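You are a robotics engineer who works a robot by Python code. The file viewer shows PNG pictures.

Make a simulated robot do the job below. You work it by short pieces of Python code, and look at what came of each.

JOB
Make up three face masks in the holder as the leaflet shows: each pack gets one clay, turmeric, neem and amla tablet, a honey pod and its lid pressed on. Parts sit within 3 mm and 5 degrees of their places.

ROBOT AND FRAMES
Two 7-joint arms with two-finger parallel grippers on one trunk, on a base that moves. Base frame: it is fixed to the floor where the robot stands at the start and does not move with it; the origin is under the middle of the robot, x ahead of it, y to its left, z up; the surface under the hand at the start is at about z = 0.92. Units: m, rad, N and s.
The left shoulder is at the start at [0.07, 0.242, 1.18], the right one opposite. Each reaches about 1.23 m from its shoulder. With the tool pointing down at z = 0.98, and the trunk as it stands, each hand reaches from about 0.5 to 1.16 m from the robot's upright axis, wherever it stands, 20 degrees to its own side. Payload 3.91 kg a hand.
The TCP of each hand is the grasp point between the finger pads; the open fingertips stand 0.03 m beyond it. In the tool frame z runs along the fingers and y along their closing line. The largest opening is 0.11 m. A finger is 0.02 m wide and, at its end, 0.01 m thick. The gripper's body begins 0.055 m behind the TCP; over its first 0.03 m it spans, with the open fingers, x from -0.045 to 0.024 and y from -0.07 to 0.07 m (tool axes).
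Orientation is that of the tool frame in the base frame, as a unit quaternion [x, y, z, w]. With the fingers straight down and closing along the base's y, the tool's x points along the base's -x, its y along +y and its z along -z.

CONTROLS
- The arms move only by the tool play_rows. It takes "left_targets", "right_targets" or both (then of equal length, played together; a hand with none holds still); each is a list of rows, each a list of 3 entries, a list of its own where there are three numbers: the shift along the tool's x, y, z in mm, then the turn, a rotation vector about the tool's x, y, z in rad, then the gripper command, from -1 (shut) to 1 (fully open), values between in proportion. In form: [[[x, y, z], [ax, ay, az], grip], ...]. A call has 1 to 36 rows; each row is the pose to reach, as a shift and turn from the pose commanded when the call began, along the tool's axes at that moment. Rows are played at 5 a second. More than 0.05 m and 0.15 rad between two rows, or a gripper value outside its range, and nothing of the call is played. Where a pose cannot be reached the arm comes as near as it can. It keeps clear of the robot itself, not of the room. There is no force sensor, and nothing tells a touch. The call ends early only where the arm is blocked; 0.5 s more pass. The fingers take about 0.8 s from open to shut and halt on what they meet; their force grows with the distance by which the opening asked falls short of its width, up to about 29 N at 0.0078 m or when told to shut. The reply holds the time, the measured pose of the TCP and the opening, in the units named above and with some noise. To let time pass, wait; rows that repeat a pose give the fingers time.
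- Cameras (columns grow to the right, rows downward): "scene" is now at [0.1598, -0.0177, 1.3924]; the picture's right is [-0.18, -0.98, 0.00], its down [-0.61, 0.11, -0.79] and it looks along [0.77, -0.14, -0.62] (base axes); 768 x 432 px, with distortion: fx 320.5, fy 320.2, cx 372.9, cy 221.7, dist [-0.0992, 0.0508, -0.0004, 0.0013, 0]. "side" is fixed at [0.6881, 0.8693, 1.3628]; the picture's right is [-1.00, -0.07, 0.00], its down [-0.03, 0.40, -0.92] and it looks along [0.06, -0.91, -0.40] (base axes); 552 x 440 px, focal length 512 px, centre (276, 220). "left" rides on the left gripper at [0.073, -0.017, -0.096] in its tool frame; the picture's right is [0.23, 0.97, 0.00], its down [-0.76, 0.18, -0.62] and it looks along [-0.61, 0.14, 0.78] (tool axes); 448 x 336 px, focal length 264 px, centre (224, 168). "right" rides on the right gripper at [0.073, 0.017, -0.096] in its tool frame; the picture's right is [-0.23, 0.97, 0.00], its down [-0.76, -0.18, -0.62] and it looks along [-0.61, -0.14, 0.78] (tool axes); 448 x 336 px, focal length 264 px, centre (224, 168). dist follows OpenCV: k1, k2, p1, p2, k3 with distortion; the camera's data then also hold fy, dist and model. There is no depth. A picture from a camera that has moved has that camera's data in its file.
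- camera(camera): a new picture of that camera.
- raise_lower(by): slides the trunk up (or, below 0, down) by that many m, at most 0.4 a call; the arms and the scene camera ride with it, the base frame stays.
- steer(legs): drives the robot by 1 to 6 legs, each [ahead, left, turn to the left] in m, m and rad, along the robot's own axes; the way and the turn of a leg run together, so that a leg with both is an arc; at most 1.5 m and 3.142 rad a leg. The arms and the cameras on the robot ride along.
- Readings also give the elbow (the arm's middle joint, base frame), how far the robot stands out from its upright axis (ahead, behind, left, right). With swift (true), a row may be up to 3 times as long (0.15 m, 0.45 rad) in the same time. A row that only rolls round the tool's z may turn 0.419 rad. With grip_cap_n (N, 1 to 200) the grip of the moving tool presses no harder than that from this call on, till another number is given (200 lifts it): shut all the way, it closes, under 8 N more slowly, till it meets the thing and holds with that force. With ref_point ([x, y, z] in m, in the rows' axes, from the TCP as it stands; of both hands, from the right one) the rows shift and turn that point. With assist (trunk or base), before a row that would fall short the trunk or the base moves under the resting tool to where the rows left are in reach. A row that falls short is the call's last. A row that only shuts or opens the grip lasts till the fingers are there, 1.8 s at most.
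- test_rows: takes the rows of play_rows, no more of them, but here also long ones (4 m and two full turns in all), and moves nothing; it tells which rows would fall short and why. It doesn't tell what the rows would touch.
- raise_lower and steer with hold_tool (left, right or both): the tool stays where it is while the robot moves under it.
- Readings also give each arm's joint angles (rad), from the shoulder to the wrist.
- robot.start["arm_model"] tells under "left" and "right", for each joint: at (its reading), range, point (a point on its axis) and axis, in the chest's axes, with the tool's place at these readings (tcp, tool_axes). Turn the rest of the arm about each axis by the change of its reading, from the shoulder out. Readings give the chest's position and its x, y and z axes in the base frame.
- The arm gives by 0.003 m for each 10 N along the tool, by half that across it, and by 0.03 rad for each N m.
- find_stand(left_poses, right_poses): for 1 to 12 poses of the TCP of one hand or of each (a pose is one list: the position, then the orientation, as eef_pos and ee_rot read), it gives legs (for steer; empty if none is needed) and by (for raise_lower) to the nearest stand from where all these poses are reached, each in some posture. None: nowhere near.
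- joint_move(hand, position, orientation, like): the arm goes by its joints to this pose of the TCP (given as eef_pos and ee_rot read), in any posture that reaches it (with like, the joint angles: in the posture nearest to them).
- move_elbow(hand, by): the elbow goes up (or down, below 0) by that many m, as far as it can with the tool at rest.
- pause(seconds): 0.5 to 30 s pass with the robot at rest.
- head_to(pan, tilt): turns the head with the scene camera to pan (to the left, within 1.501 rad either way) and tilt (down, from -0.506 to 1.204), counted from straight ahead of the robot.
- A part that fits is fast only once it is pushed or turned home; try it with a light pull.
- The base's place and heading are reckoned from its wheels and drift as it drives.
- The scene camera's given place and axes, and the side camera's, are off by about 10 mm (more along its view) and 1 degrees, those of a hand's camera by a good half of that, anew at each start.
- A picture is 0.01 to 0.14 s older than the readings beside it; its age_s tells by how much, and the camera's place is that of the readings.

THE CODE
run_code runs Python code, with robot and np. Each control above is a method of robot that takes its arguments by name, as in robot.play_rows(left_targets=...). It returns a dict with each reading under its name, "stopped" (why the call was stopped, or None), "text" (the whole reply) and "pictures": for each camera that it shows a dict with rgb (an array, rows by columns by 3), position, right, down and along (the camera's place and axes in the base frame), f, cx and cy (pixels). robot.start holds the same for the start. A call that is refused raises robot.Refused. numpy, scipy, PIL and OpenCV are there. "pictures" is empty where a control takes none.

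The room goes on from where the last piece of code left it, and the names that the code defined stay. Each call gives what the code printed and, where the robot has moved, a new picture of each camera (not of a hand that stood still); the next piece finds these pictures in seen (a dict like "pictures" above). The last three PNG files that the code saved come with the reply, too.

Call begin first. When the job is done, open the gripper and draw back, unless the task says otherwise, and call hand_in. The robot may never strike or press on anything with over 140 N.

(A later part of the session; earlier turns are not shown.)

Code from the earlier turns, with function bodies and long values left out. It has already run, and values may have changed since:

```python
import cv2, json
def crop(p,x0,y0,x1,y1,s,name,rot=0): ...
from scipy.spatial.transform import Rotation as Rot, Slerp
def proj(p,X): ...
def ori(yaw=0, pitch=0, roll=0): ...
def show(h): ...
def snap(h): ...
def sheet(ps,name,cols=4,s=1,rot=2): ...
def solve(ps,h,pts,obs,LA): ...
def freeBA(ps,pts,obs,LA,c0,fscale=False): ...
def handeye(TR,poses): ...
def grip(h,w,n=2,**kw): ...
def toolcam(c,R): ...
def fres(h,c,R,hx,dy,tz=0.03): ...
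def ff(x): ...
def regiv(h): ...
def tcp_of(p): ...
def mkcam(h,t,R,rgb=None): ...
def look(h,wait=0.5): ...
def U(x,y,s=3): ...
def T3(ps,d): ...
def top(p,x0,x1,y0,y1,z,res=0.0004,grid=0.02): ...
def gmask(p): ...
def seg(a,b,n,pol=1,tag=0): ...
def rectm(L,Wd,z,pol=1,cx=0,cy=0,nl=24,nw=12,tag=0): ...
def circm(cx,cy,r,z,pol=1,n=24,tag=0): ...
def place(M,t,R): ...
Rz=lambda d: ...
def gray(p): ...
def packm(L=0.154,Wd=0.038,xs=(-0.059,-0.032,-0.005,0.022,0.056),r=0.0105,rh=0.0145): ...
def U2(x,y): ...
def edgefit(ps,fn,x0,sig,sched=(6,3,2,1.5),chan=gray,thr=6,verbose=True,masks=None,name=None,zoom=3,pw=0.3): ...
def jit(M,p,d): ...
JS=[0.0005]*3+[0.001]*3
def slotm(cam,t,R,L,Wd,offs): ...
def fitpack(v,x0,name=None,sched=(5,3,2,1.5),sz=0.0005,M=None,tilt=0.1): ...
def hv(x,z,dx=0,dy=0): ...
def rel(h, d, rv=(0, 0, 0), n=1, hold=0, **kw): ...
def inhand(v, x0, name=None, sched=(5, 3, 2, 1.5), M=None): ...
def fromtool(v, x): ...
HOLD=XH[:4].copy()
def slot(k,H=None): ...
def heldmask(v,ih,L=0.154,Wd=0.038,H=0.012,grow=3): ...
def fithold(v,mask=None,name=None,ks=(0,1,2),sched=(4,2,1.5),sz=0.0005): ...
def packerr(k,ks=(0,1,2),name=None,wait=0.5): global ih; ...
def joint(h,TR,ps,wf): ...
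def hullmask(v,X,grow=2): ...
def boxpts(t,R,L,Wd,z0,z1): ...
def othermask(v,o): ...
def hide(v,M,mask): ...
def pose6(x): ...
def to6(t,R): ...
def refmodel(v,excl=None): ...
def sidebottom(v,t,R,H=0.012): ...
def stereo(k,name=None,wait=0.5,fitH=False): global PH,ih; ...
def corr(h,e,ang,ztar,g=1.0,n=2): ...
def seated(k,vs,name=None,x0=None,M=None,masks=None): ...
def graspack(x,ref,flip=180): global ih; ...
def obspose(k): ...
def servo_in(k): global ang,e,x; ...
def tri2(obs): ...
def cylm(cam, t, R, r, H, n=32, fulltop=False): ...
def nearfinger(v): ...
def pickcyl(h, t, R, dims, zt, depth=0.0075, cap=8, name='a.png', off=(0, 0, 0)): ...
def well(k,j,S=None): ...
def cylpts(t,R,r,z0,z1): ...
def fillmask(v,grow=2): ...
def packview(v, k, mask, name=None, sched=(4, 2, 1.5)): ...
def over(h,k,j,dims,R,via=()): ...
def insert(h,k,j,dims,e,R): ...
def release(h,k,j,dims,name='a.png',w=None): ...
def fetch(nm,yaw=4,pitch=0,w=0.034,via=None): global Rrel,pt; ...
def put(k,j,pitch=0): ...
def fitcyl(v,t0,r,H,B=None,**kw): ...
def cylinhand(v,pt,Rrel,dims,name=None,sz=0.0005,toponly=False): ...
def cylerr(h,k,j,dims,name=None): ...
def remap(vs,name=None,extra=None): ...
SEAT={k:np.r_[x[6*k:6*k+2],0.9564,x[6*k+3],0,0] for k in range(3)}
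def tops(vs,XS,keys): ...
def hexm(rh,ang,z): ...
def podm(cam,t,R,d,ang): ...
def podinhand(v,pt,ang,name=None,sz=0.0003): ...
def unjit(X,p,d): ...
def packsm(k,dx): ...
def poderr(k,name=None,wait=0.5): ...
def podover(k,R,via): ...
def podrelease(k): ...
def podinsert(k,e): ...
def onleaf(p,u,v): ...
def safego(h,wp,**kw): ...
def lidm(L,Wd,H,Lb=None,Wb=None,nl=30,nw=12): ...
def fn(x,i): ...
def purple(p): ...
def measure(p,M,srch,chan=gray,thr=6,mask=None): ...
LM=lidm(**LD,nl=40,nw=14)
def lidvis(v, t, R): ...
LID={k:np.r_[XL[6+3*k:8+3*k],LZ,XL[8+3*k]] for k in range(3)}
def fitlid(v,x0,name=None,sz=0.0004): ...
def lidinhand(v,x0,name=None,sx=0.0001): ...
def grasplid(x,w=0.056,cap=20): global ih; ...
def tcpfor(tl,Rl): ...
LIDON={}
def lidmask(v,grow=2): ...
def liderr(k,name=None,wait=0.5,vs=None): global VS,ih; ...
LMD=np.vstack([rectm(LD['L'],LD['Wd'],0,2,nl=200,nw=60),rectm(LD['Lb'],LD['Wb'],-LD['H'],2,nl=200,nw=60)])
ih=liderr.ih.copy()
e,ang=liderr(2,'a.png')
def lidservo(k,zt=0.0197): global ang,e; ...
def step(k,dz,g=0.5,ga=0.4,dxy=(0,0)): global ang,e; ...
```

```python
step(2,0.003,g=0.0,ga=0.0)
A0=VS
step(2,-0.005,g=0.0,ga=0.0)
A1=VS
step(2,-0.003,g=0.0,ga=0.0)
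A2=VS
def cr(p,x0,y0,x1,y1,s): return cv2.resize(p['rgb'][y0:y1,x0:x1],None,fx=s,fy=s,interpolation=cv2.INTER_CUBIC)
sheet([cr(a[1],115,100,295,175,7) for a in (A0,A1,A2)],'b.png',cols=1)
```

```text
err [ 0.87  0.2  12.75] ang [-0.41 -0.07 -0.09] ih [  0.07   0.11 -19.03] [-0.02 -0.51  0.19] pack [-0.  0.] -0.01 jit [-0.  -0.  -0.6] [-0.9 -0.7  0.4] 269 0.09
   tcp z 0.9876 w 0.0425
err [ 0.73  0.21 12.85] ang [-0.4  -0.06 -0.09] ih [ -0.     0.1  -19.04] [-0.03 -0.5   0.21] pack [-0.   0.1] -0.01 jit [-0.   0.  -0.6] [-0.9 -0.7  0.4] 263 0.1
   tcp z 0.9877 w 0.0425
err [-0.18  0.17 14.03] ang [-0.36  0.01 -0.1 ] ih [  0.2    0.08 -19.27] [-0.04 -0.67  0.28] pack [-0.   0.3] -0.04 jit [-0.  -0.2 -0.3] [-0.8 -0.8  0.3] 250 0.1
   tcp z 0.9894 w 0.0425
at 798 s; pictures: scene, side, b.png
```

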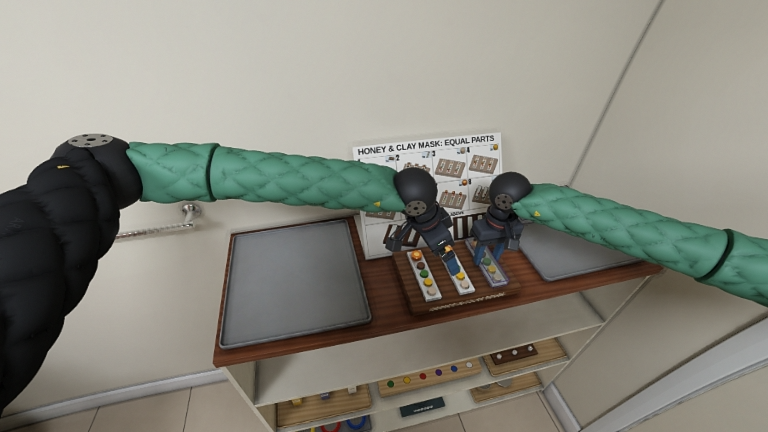

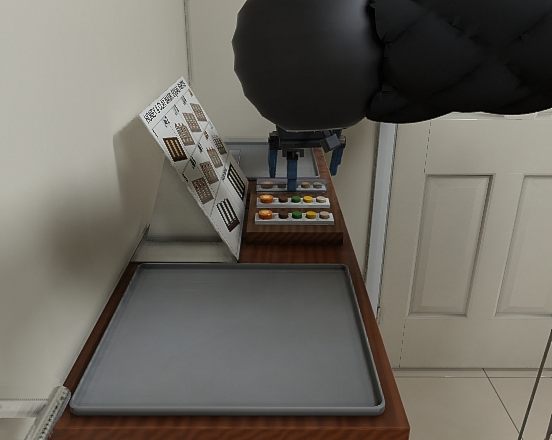

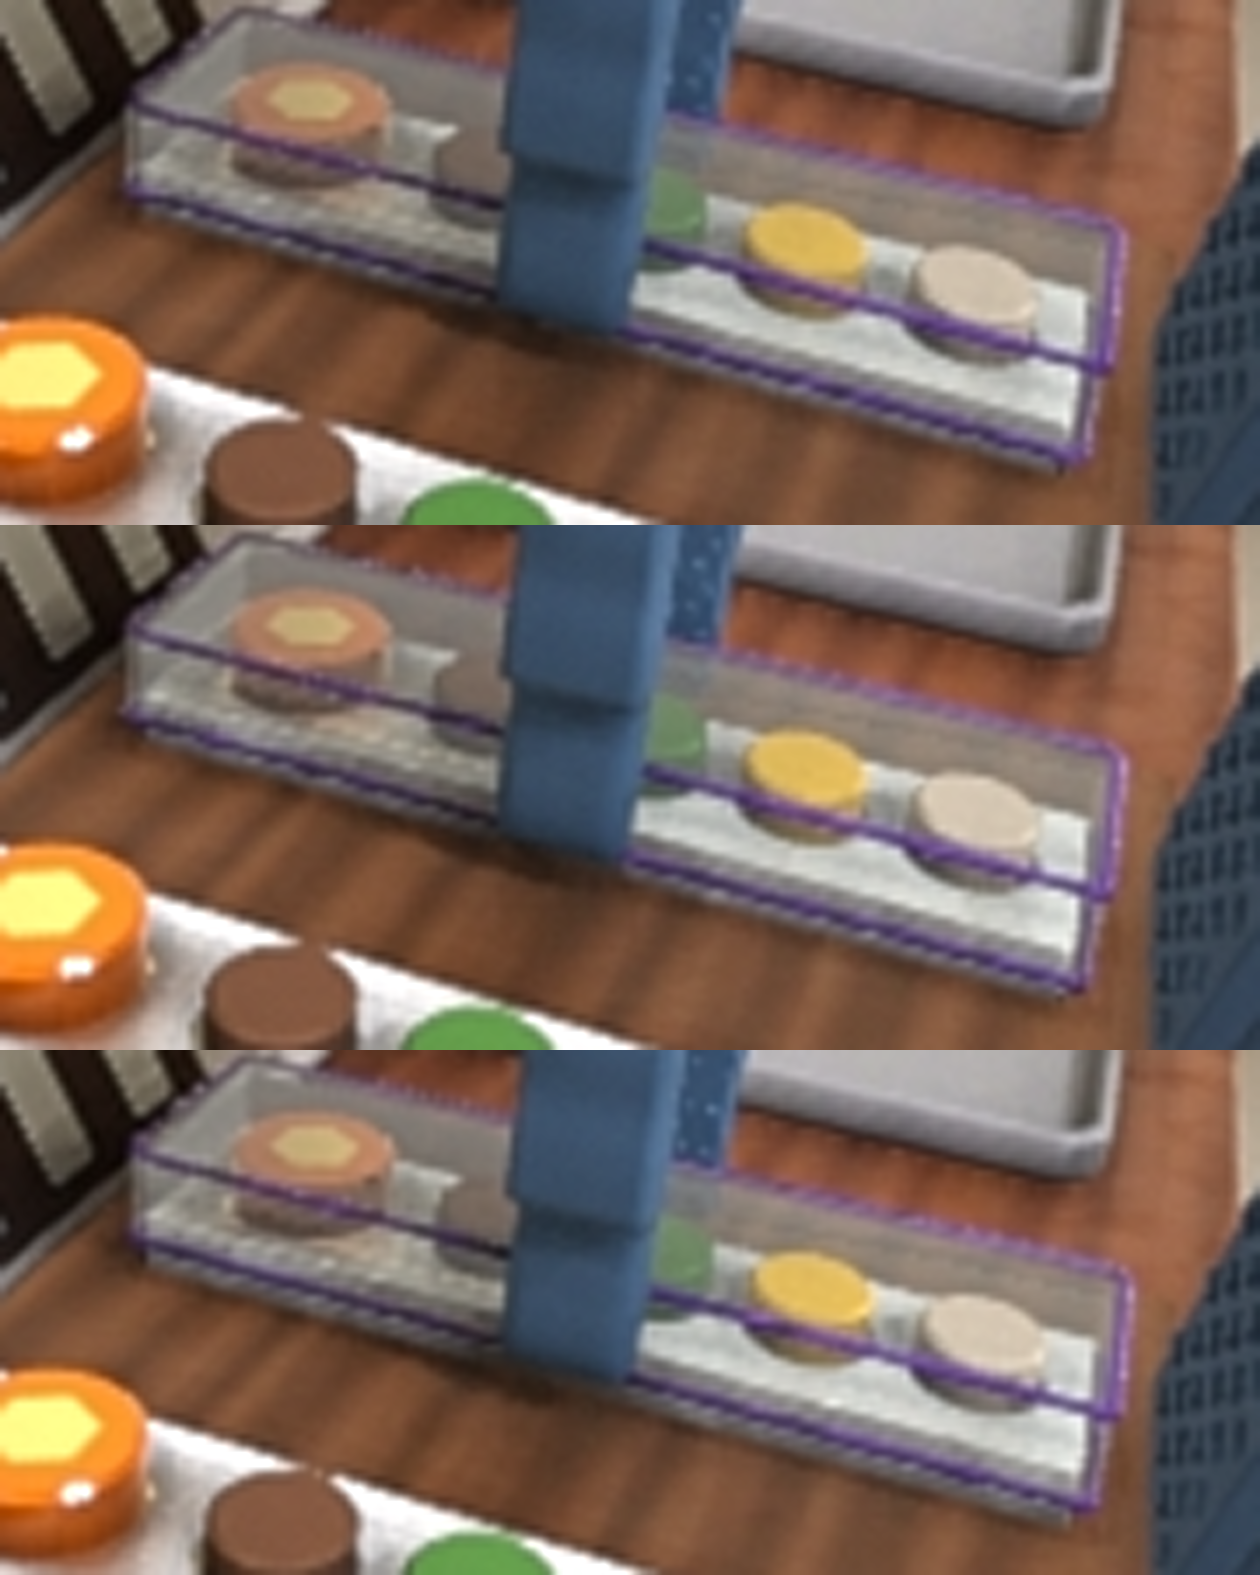

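```python
def shift(a,b,box):
    x0,y0,x1,y1=box
    A=gray(a['rgb']).astype(np.float32) if False else cv2.cvtColor(a['rgb'],cv2.COLOR_RGB2GRAY).astype(np.float32);B=cv2.cvtColor(b['rgb'],cv2.COLOR_RGB2GRAY).astype(np.float32)
    W=np.array([[1,0,x0],[0,1,y0]],np.float32)
    cc,W=cv2.findTransformECC(A[y0:y1,x0:x1],B,W,cv2.MOTION_TRANSLATION,(3,100,1e-6),None,3)
    return np.round([W[0,2]-x0,W[1,2]-y0],2)
for nm,box in (('own yellow',(180,45,225,100)),('own pod',(218,180,256,218)),('neighbour',(350,50,410,150))):
    print(nm,shift(A0[0],A1[0],box),shift(A0[0],A2[0],box))
sheet([cr(a[0],130,0,420,230,2.2) for a in (A0,A2)],'b.png',cols=2)
```

```text
own yellow [0.03 0.02] [ 0.01 -0.  ]
own pod [-0.03 -0.04] [-0.04 -0.02]
neighbour [-0.21  0.09] [-2.61  0.44]
at 798 s; pictures: b.png
```

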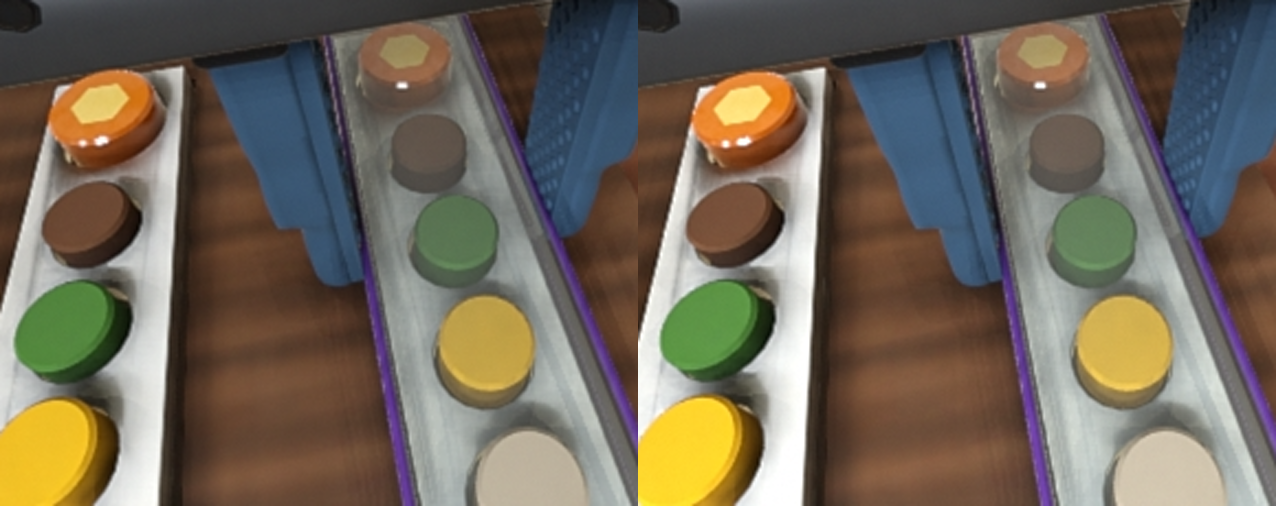

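```python
step(2,0.002,g=0.0,ga=0.0)
if e[2]>0.0131: step(2,0.001,g=0.0,ga=0.0)
LIDON[2]=liderr.pose.copy();print(LIDON)
print(grip('right',0.056,n=3))
rel('right',[0,0,0.06],n=6)
v=look('right');o=look('left',0);show('right')
sheet([v,o],'a.png',cols=2,s=2)
crop(o,115,90,295,200,7,'b.png',rot=2)
```

```text
err [-0.13  0.31 12.89] ang [-0.41 -0.06 -0.07] ih [ -0.22   0.1  -19.11] [-0.03 -0.61  0.23] pack [-0.   0.6] -0.01 jit [ 0.1 -0.3 -0.9] [-1.  -0.7  0.4] 270 0.11
   tcp z 0.9875 w 0.0425
{2: array([ 0.7159, -0.2372,  0.9693,  4.0577, -0.4081, -0.0642])}
0.0565
right [ 0.7169 -0.239   1.0479] yaw,roll,pitch [4.04 0.24 0.18] w 0.0565 elbow [0.3354, -0.5707, 1.234] q [0.944, 1.183, -1.056, 2.058, -1.812, 1.6, -2.4]
at 802 s; pictures: scene, right, side, a.png, b.png
```

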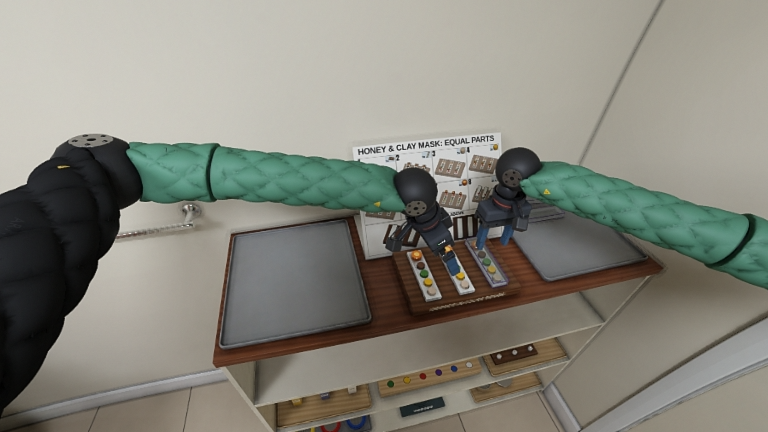

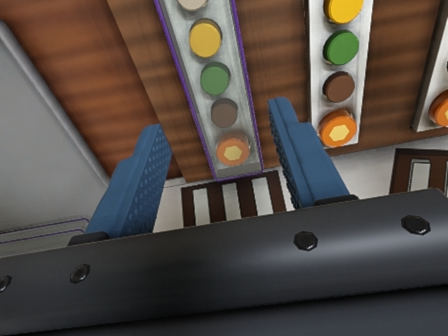

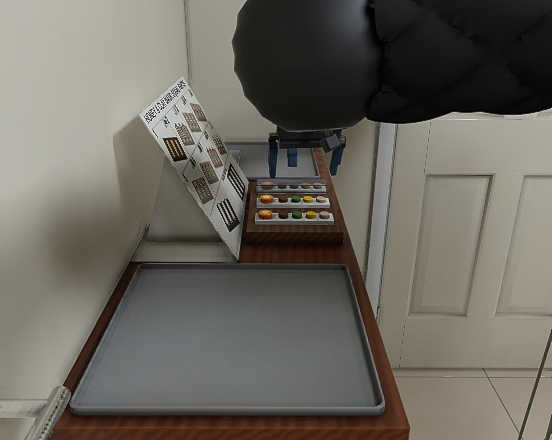

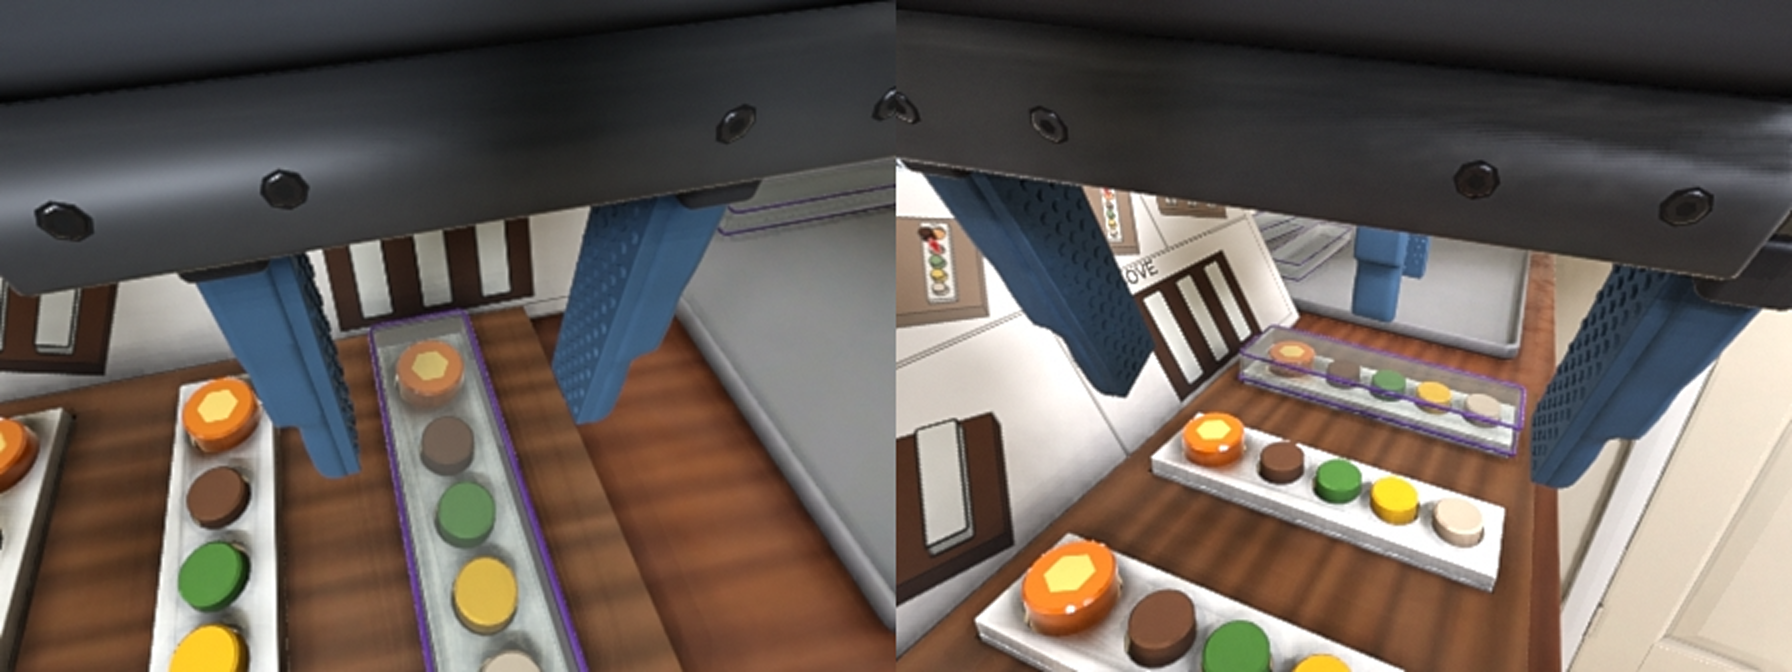

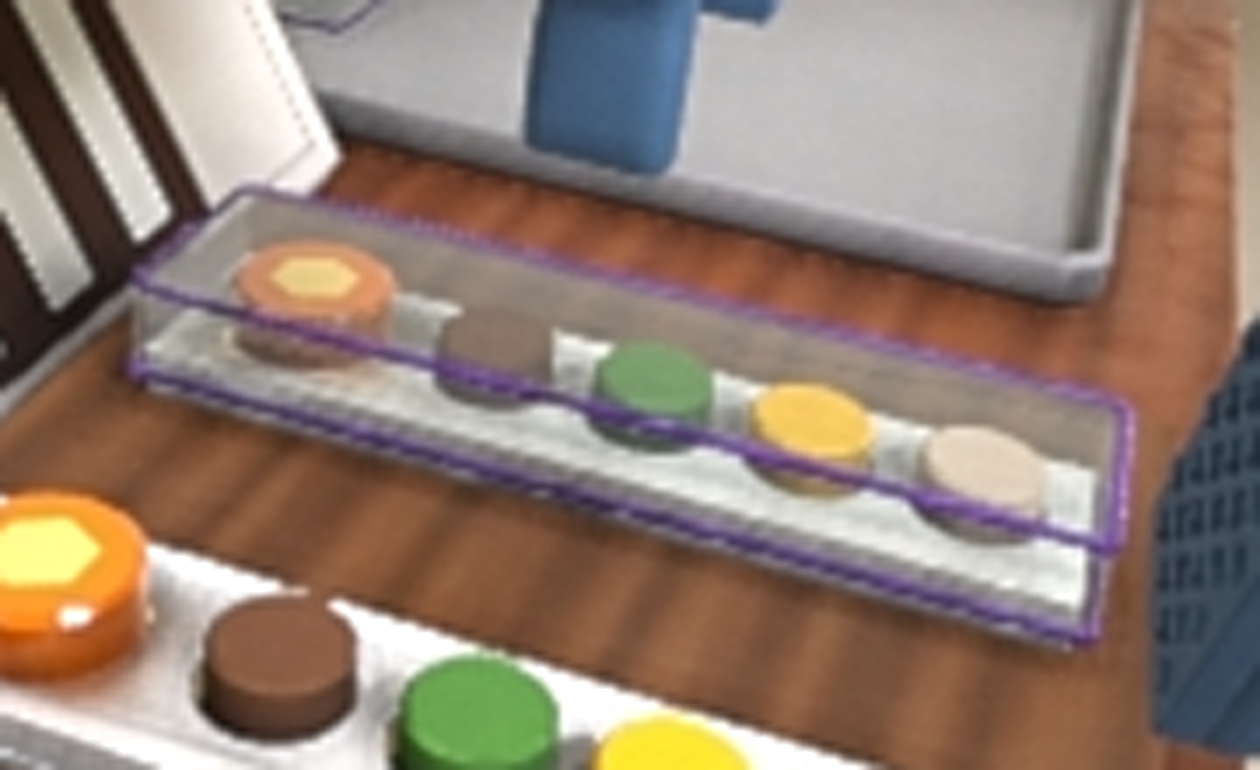

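```python
safego('left',obspose(1),v=0.03)
safego('right',(np.array([0.72,-0.40,1.06]),ori(-30)),v=0.03)
safego('right',(np.array([0.80,-0.50,1.05]),ori(-86)),v=0.03)
grasplid(LID[1])
```

```text
left [ 0.6839 -0.005   1.0667] yaw,roll,pitch [-77.63  -0.08  24.96] w 0.1103 elbow [0.6442, 0.569, 1.3286] q [1.534, 0.382, -1.754, 1.997, -1.831, 0.984, -2.819]
right [ 0.719  -0.3971  1.0617] yaw,roll,pitch [-30.13   0.55  -0.15] w 0.0565 elbow [0.2575, -0.608, 1.2877] q [0.913, 1.37, -1.014, 1.916, -1.719, 1.517, -2.1]
right [ 0.8007 -0.5005  1.0499] yaw,roll,pitch [-85.87   0.06   0.57] w 0.0565 elbow [0.299, -0.5921, 1.2606] q [0.934, 1.271, -0.969, 1.592, -1.763, 1.555, -1.375]
right [ 0.8942 -0.5073  1.0212] yaw,roll,pitch [-85.7   -0.25   0.07] w 0.0565 elbow [0.383, -0.5446, 1.2303] q [1.028, 1.086, -1.011, 1.314, -1.829, 1.573, -1.484]
[  0.8941  -0.5071   0.9415 -86.0335] (83, 0.02963268354105511, 83)
[  0.8945  -0.5064   0.9414 -85.9909] (85, 0.03598893399846586, 85) [ 0.0009 -0.0003  0.0427]
[  0.8936  -0.5065   0.9415 -85.9652] (65, 0.06058588253990293, 65) rel [0.0005 0.0004 0.0207]
w 0.0425
right [ 0.8938 -0.5059  1.0224] yaw,roll,pitch [-86.15  -0.13  -0.21] w 0.0425 elbow [0.3826, -0.5489, 1.2267] q [1.028, 1.087, -1.009, 1.319, -1.826, 1.571, -1.471]
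[-0.0014 -0.0005 -0.0212 -0.0187 -0.1516  0.2498] (35, 0.19145638414056335, 35)
at 816 s; pictures: scene, right, left, side, b.png, a.png
```

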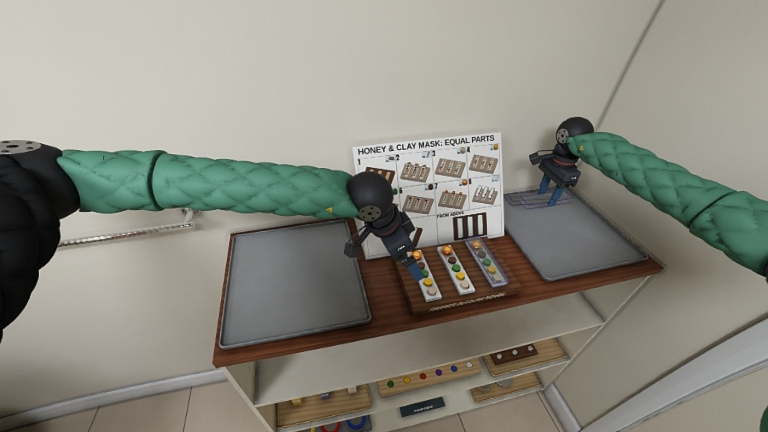

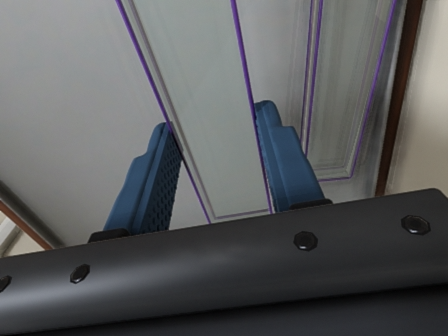

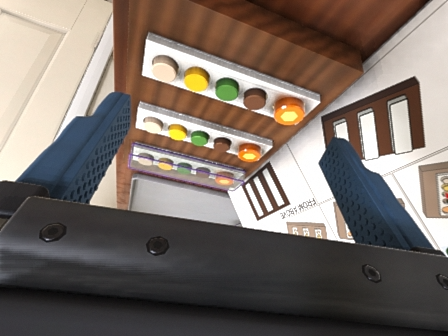

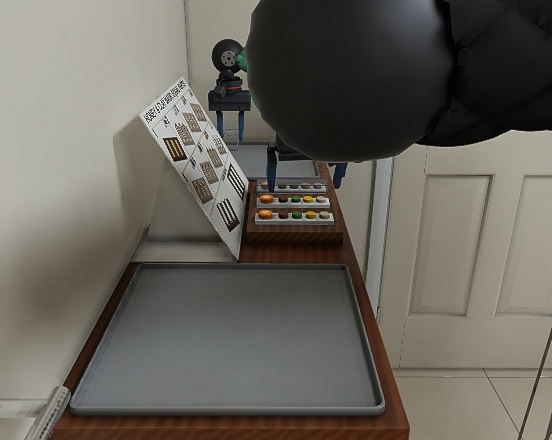

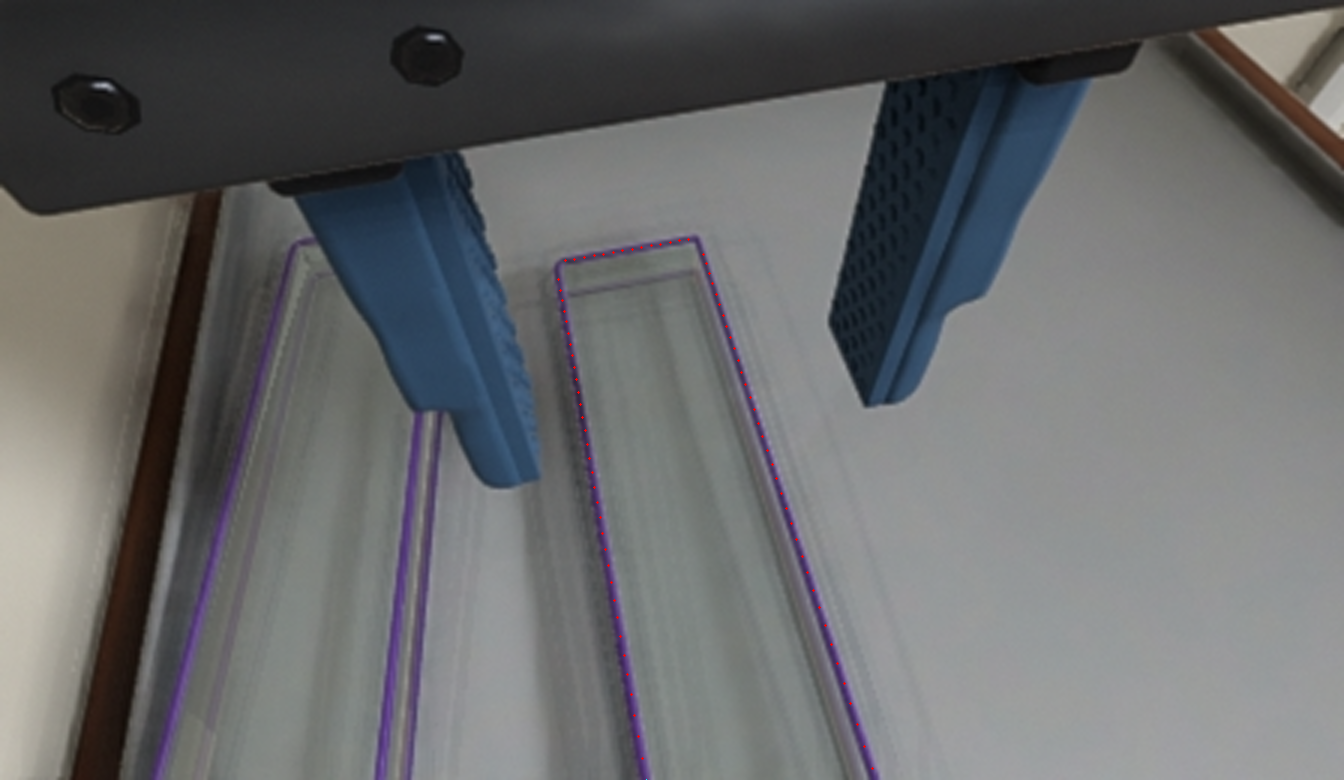

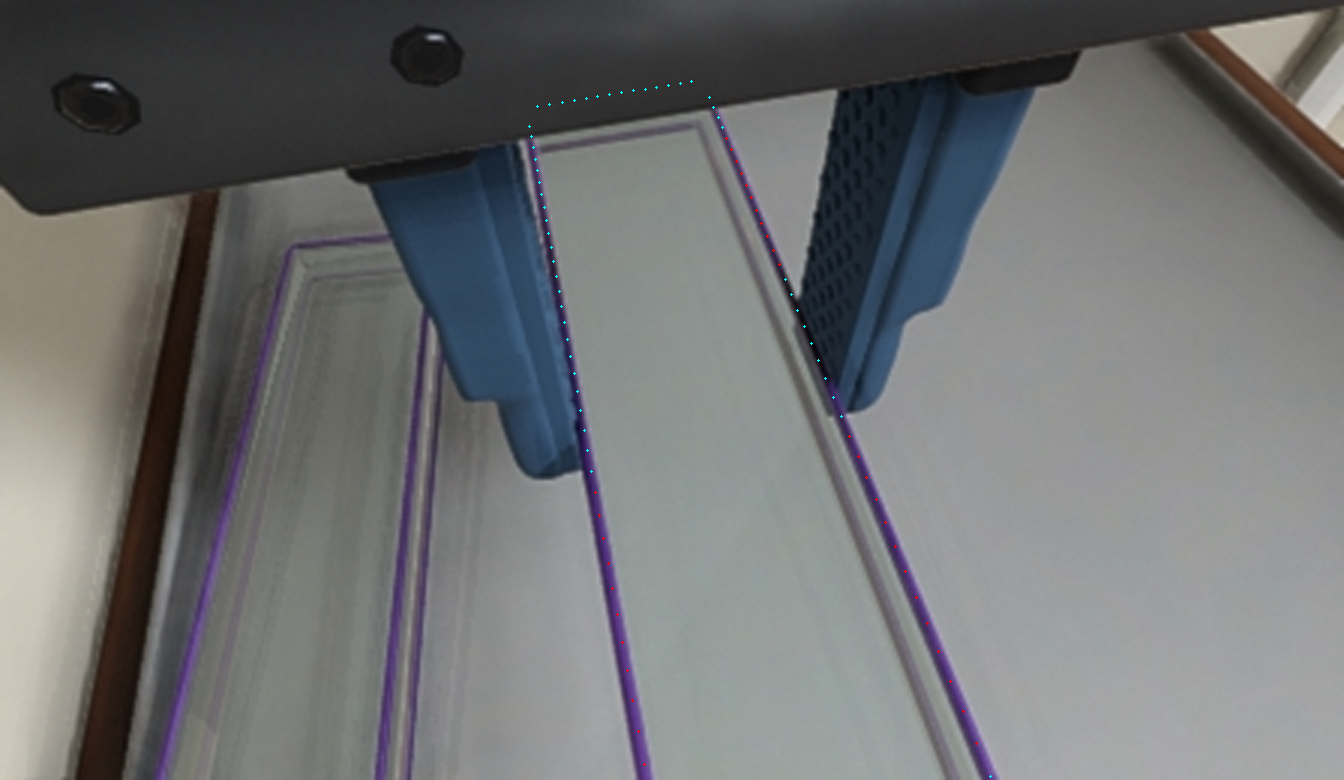

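```python
def dist2(q,A,B):
    a=proj(q,A[:,:3]);b=proj(q,B[:,:3]);return np.sqrt(((a[:,None]-b[None])**2).sum(2)).min(1)
def liderr(k,name=None,wait=0.5,vs=None):
    global ih,VS
    if vs is None: vs=[look('right',wait),look('left',0)]
    v,o=vs;VS=vs
    t,R=fromtool(v,ih)
    P0=packsm(k,[0,0,0]);keep=[];kl=[];RL=[]
    held=place(LMD,t,R);others=[place(LMD,*pose6(x)) for j,x in LIDON.items() if j!=k]
    for q in vs:
        m=fillmask(q)&lidmask(q)
        keep.append(~hide(q,P0,m)&(dist2(q,P0,held)>3.5))
        kk=lidvis(q,t,R)
        if others: kk&=dist2(q,place(LM,t,R),np.vstack(others))>3
        kl.append(kk)
        L=[place(LM[lidvis(q,*pose6(x))],*pose6(x)) for j,x in LIDON.items() if j!=k]
        L=np.vstack(L) if L else np.zeros((0,8))
        RL.append(L[~hide(q,L,hullmask(q,boxpts(t,R,0.160,0.044,0.001,-0.018),3))] if len(L) else L)
    def lp(x):
        t,R=fromtool(v,x[15:21]);return unjit(t,v,x[:6]),Rot.from_rotvec(x[3:6]).inv()*R
    def fn(x,i):
        L=RL[i].copy();L[:,:3]+=x[21:24]
        Pm=jit(np.vstack([packsm(k,x[12:15])[keep[i]],L]),vs[i],x[6*i:6*i+6])
        if i==0: return np.vstack([Pm,place(LM[kl[0]],*fromtool(v,x[15:21]))])
        return np.vstack([Pm,jit(place(LM[kl[1]],*lp(x)),o,x[6:12])])
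    x=edgefit(vs,fn,np.r_[np.zeros(15),ih,0,0,0],np.r_[JS*2,0.0004,0.0004,0.15,0.001,0.0004,0.0006,0.3,0.7,0.7,[0.0003]*3],sched=(3,2,1.5),pw=1,name=name,masks=[None,othermask(o,v)],verbose=False)
    t,R=lp(x);tp,Rp=pose6(SEAT[k]+np.r_[x[12:14],0,x[14],0,0])
    e=t-tp;ang=(Rp.inv()*R).as_rotvec(degrees=True);liderr.ih=x[15:21];liderr.pose=to6(t,R)
    print('err',np.round(Rp.inv().apply(e)*1000,2),'ang',np.round(ang,2),'ih',np.round(x[15:18]*1000,2),np.round(x[18:21],2),'pack',np.round(x[12:14]*1000,1),np.round(x[14],2),'ref',np.round(x[21:24]*1000,1),edgefit.q[2],round(edgefit.q[1],2))
    return e,ang
safego('right',(np.array([0.78,-0.50,1.05]),ori(-86)),v=0.025)
safego('right',(np.array([0.72,-0.42,1.06]),ori(4)),v=0.025,w=0.1)
k=1
safego('right',tcpfor(SEAT[k][:3]+[0,0,0.075],Rz(SEAT[k][3])),v=0.025)
safego('right',tcpfor(SEAT[k][:3]+[0,0,0.042],Rz(SEAT[k][3])),v=0.012)
e,ang=liderr(k);ih=liderr.ih.copy()
e,ang=liderr(k,'a.png');ih=liderr.ih.copy()
```

```text
right [ 0.7815 -0.501   1.0512] yaw,roll,pitch [-86.11   0.08   0.08] w 0.0425 elbow [0.2806, -0.599, 1.2709] q [0.923, 1.312, -0.983, 1.635, -1.737, 1.531, -1.356]
right [ 0.7181 -0.4173  1.0577] yaw,roll,pitch [ 4.13  0.   -0.  ] w 0.0425 elbow [0.2493, -0.6096, 1.2906] q [0.89, 1.388, -0.998, 1.894, -1.719, 1.506, -2.733]
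right [ 0.7102 -0.1514  1.0521] yaw,roll,pitch [4.01 0.11 0.  ] w 0.0425 elbow [0.3883, -0.5378, 1.2031] q [0.965, 1.052, -1.065, 2.107, -1.845, 1.682, -2.246]
right [ 0.7132 -0.1512  1.0195] yaw,roll,pitch [ 3.9  -0.02  0.57] w 0.0425 elbow [0.3851, -0.5356, 1.1968] q [0.944, 1.052, -1.107, 2.089, -1.89, 1.627, -2.255]
err [ 2.4  -0.44 43.  ] ang [-0.23 -0.27  0.09] ih [ -0.49  -0.15 -20.56] [-0.03 -0.16  0.18] pack [-0.  0.] -0.02 ref [0.  0.1 0.1] 365 0.1
err [ 2.4  -0.23 43.24] ang [-0.33 -0.34  0.13] ih [ -0.32  -0.03 -20.27] [-0.   -0.27  0.11] pack [-0.  0.] -0.02 ref [-0.   0.2  0.1] 364 0.1
at 826 s; pictures: scene, right, side, a.png
```

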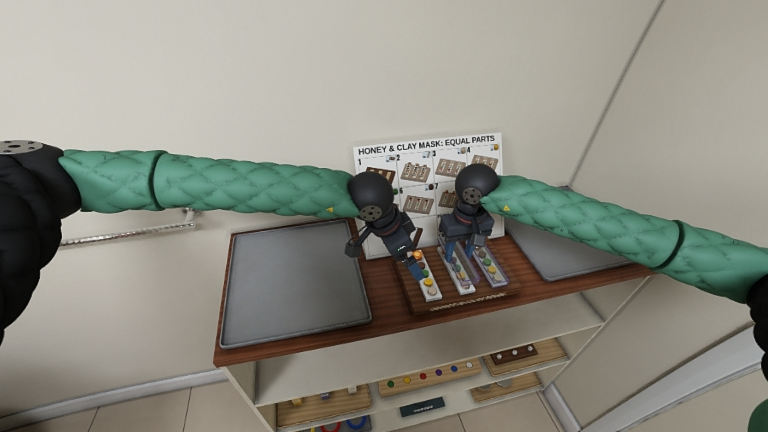

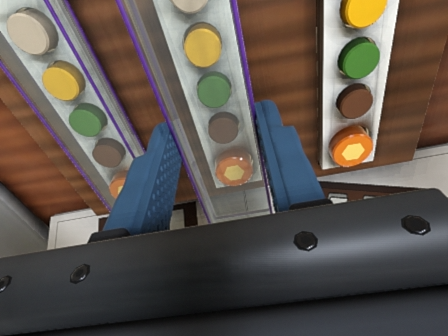

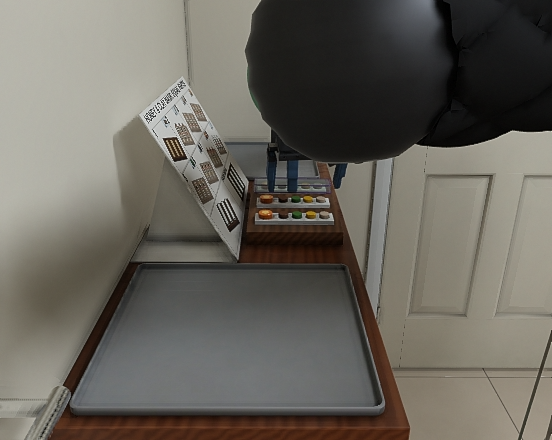

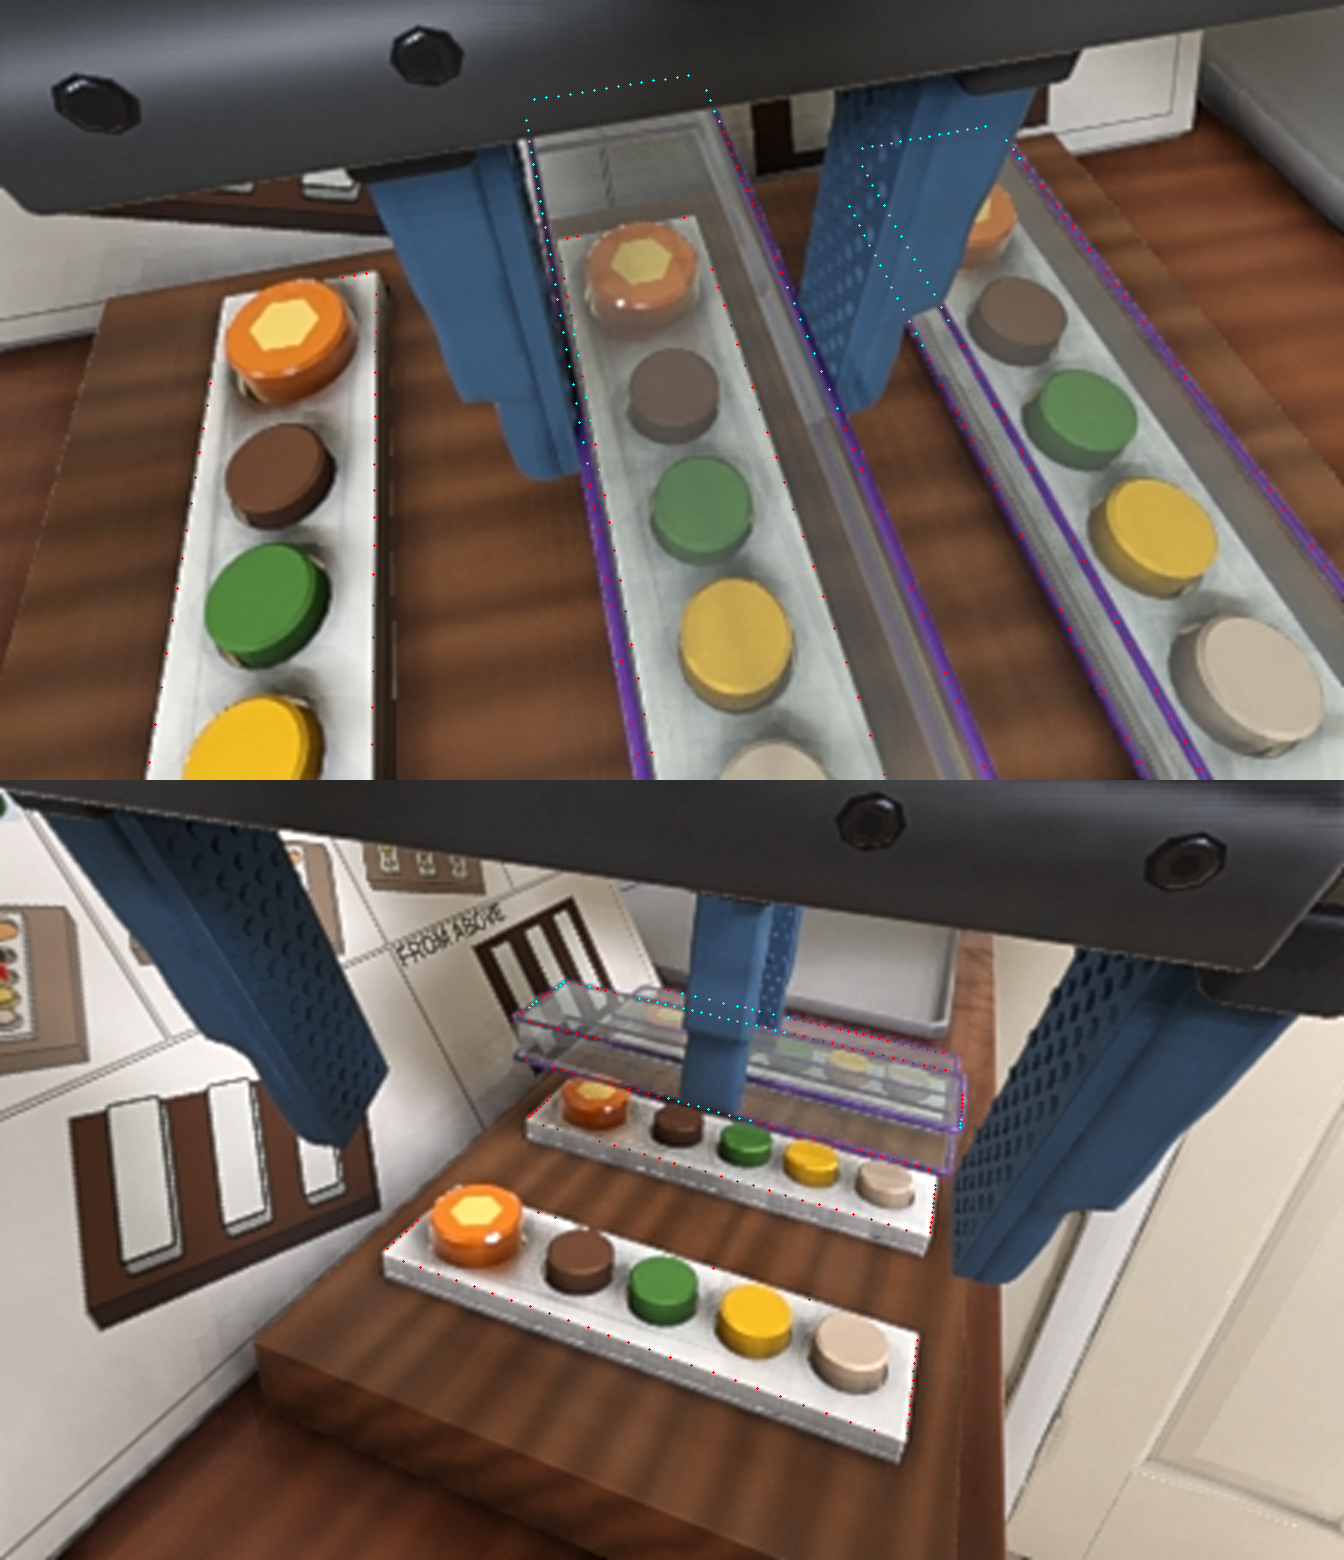

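```python
def lidservo(k,zt=0.0195):
    global e,ang
    corr('right',e,ang,0.027,0.8,n=3);e,ang=liderr(k)
    corr('right',e,ang*[0,0,1],zt+0.002,0.6);e,ang=liderr(k)
    for it in range(8):
        eh=Rz(HOLD[3]).inv().apply(e)
        if abs(eh[0])<0.0005 and abs(eh[1])<0.0005 and abs(ang[2])<0.3 and e[2]<zt+0.0008 and abs(ang[1])<0.4 and abs(ang[0])<0.7: return True
        corr('right',e,ang*[abs(ang[0])>0.5,abs(ang[1])>0.3,abs(ang[2])>0.25],e[2]-0.7*(e[2]-zt),0.5,1);e,ang=liderr(k)
    return False
print(lidservo(1))
crop(VS[1],115,90,295,200,7,'b.png',rot=2)
```

```text
err [ 1.39 -0.88 27.89] ang [-0.35 -0.24 -0.35] ih [ -0.2   -0.03 -20.26] [ 0.   -0.39  0.08] pack [ 0. -0.] -0.02 ref [0.  0.1 0. ] 383 0.13
err [-0.38 -0.5  20.29] ang [-0.4  -0.24  0.23] ih [  0.14  -0.   -20.18] [ 0.02 -0.5   0.05] pack [0.1 0.1] -0.02 ref [ 0.   0.1 -0. ] 358 0.11
err [-0.19 -0.38 20.53] ang [-0.36 -0.24  0.21] ih [  0.07   0.   -20.16] [ 0.02 -0.45  0.04] pack [0.1 0. ] -0.01 ref [-0.   0.1 -0. ] 365 0.11
err [-0.01 -0.29 19.8 ] ang [-0.44 -0.27  0.24] ih [  0.17  -0.01 -20.21] [ 0.02 -0.52 -0.03] pack [ 0.1 -0. ] -0.0 ref [-0.   0.1  0. ] 355 0.13
True
at 831 s; pictures: scene, right, side, b.png
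```

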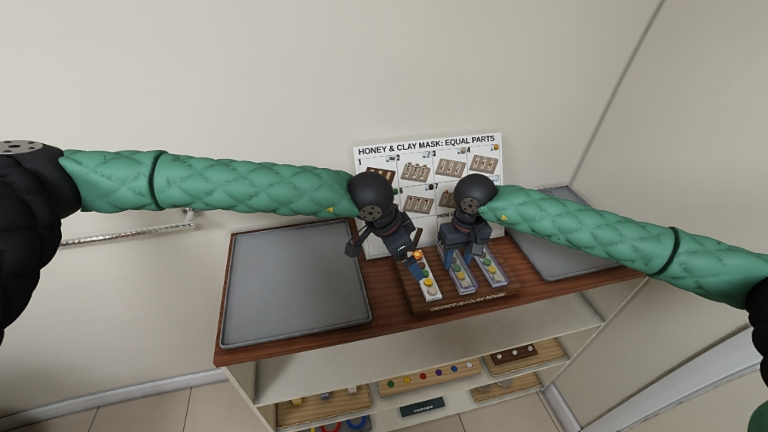

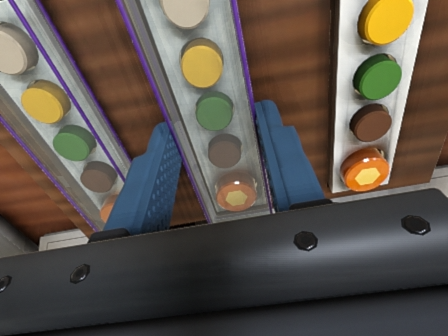

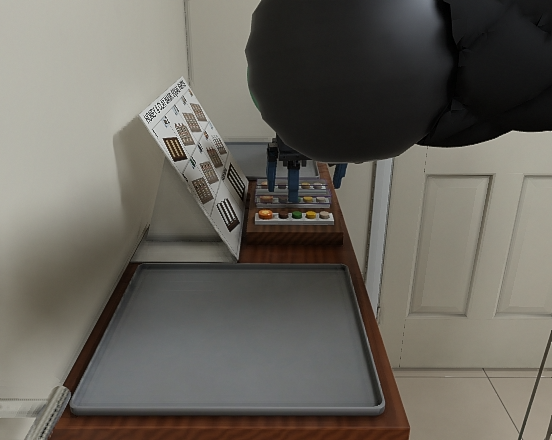

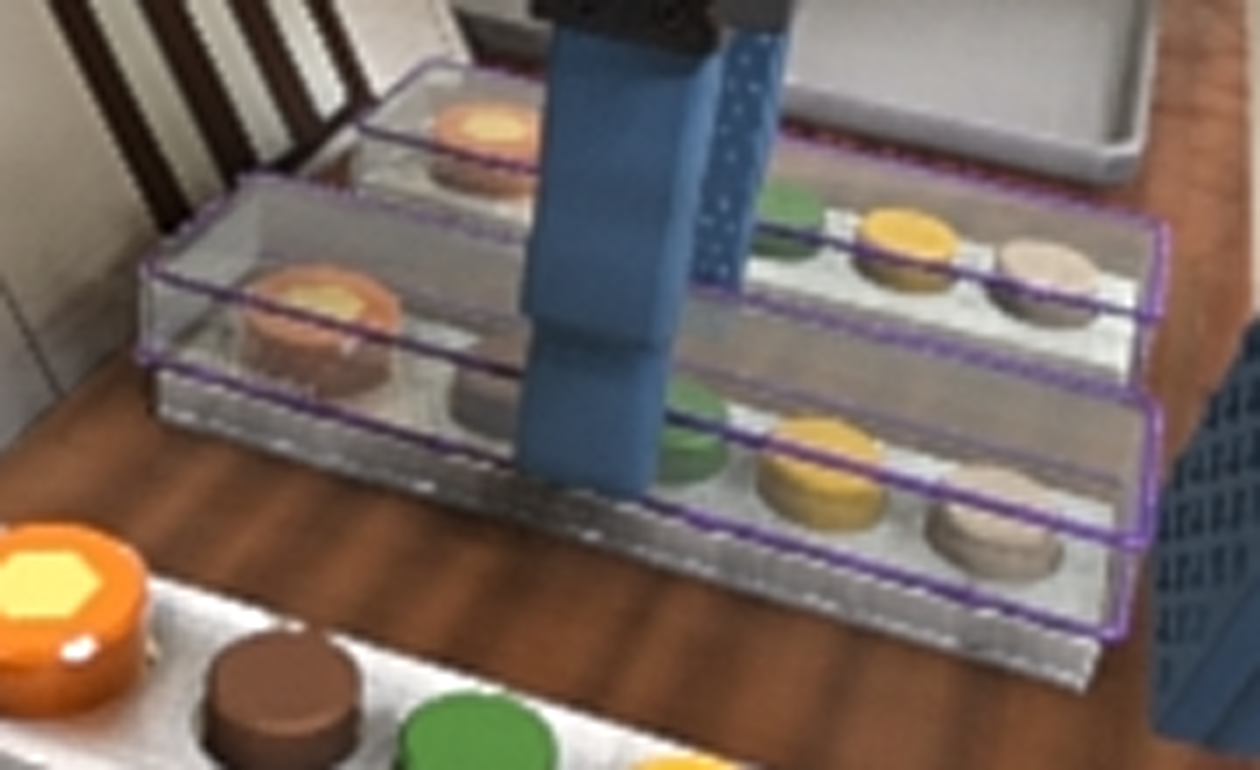

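```python
def lidenter(k):
    for i in range(7):
        z0=e[2];step(k,0.001,g=0.4,ga=0.2)
        if e[2]<0.0152: return True
        if abs(ang[1])>1 or abs(liderr.ih[2]-ih[2])>0.0007: return False
    return False
print(lidenter(1))
crop(VS[1],115,90,295,200,7,'b.png',rot=2)
```

```text
err [ 0.54 -0.12 18.94] ang [-0.43 -0.27  0.21] ih [  0.13  -0.02 -20.27] [ 0.02 -0.54  0.04] pack [-0. -0.] 0.01 ref [0.  0.1 0. ] 367 0.13
   tcp z 0.9954 w 0.0425
err [-0.2  -0.87 18.05] ang [-0.34 -0.31  0.28] ih [ -0.02  -0.01 -20.2 ] [ 0.03 -0.46 -0.04] pack [-0.   0.1] 0.02 ref [-0.   0.2 -0.1] 348 0.13
   tcp z 0.9939 w 0.0425
err [ 0.17  0.28 17.33] ang [-0.46 -0.31  0.23] ih [  0.15  -0.   -20.27] [ 0.02 -0.61 -0.  ] pack [ 0. -0.] -0.02 ref [ 0.   0.1 -0. ] 376 0.15
   tcp z 0.9932 w 0.0425
err [ 0.53  0.21 16.59] ang [-0.44 -0.24 -0.28] ih [  0.08  -0.02 -20.31] [ 0.01 -0.61  0.06] pack [-0.   0.1] -0.0 ref [0.  0.1 0. ] 374 0.14
   tcp z 0.9929 w 0.0425
err [ 0.33 -0.06 15.48] ang [-0.37 -0.25 -0.32] ih [  0.08   0.01 -20.2 ] [ 0.04 -0.58 -0.04] pack [-0.   0.2] 0.03 ref [ 0.   0.1 -0. ] 373 0.15
   tcp z 0.9908 w 0.0425
err [ 0.46  0.32 14.77] ang [-0.36 -0.23 -0.26] ih [  0.37   0.   -20.2 ] [ 0.03 -0.57  0.02] pack [-0.  0.] -0.02 ref [-0.   0.2 -0.1] 361 0.13
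   tcp z 0.9909 w 0.0425
True
at 836 s; pictures: scene, right, side, b.png
```

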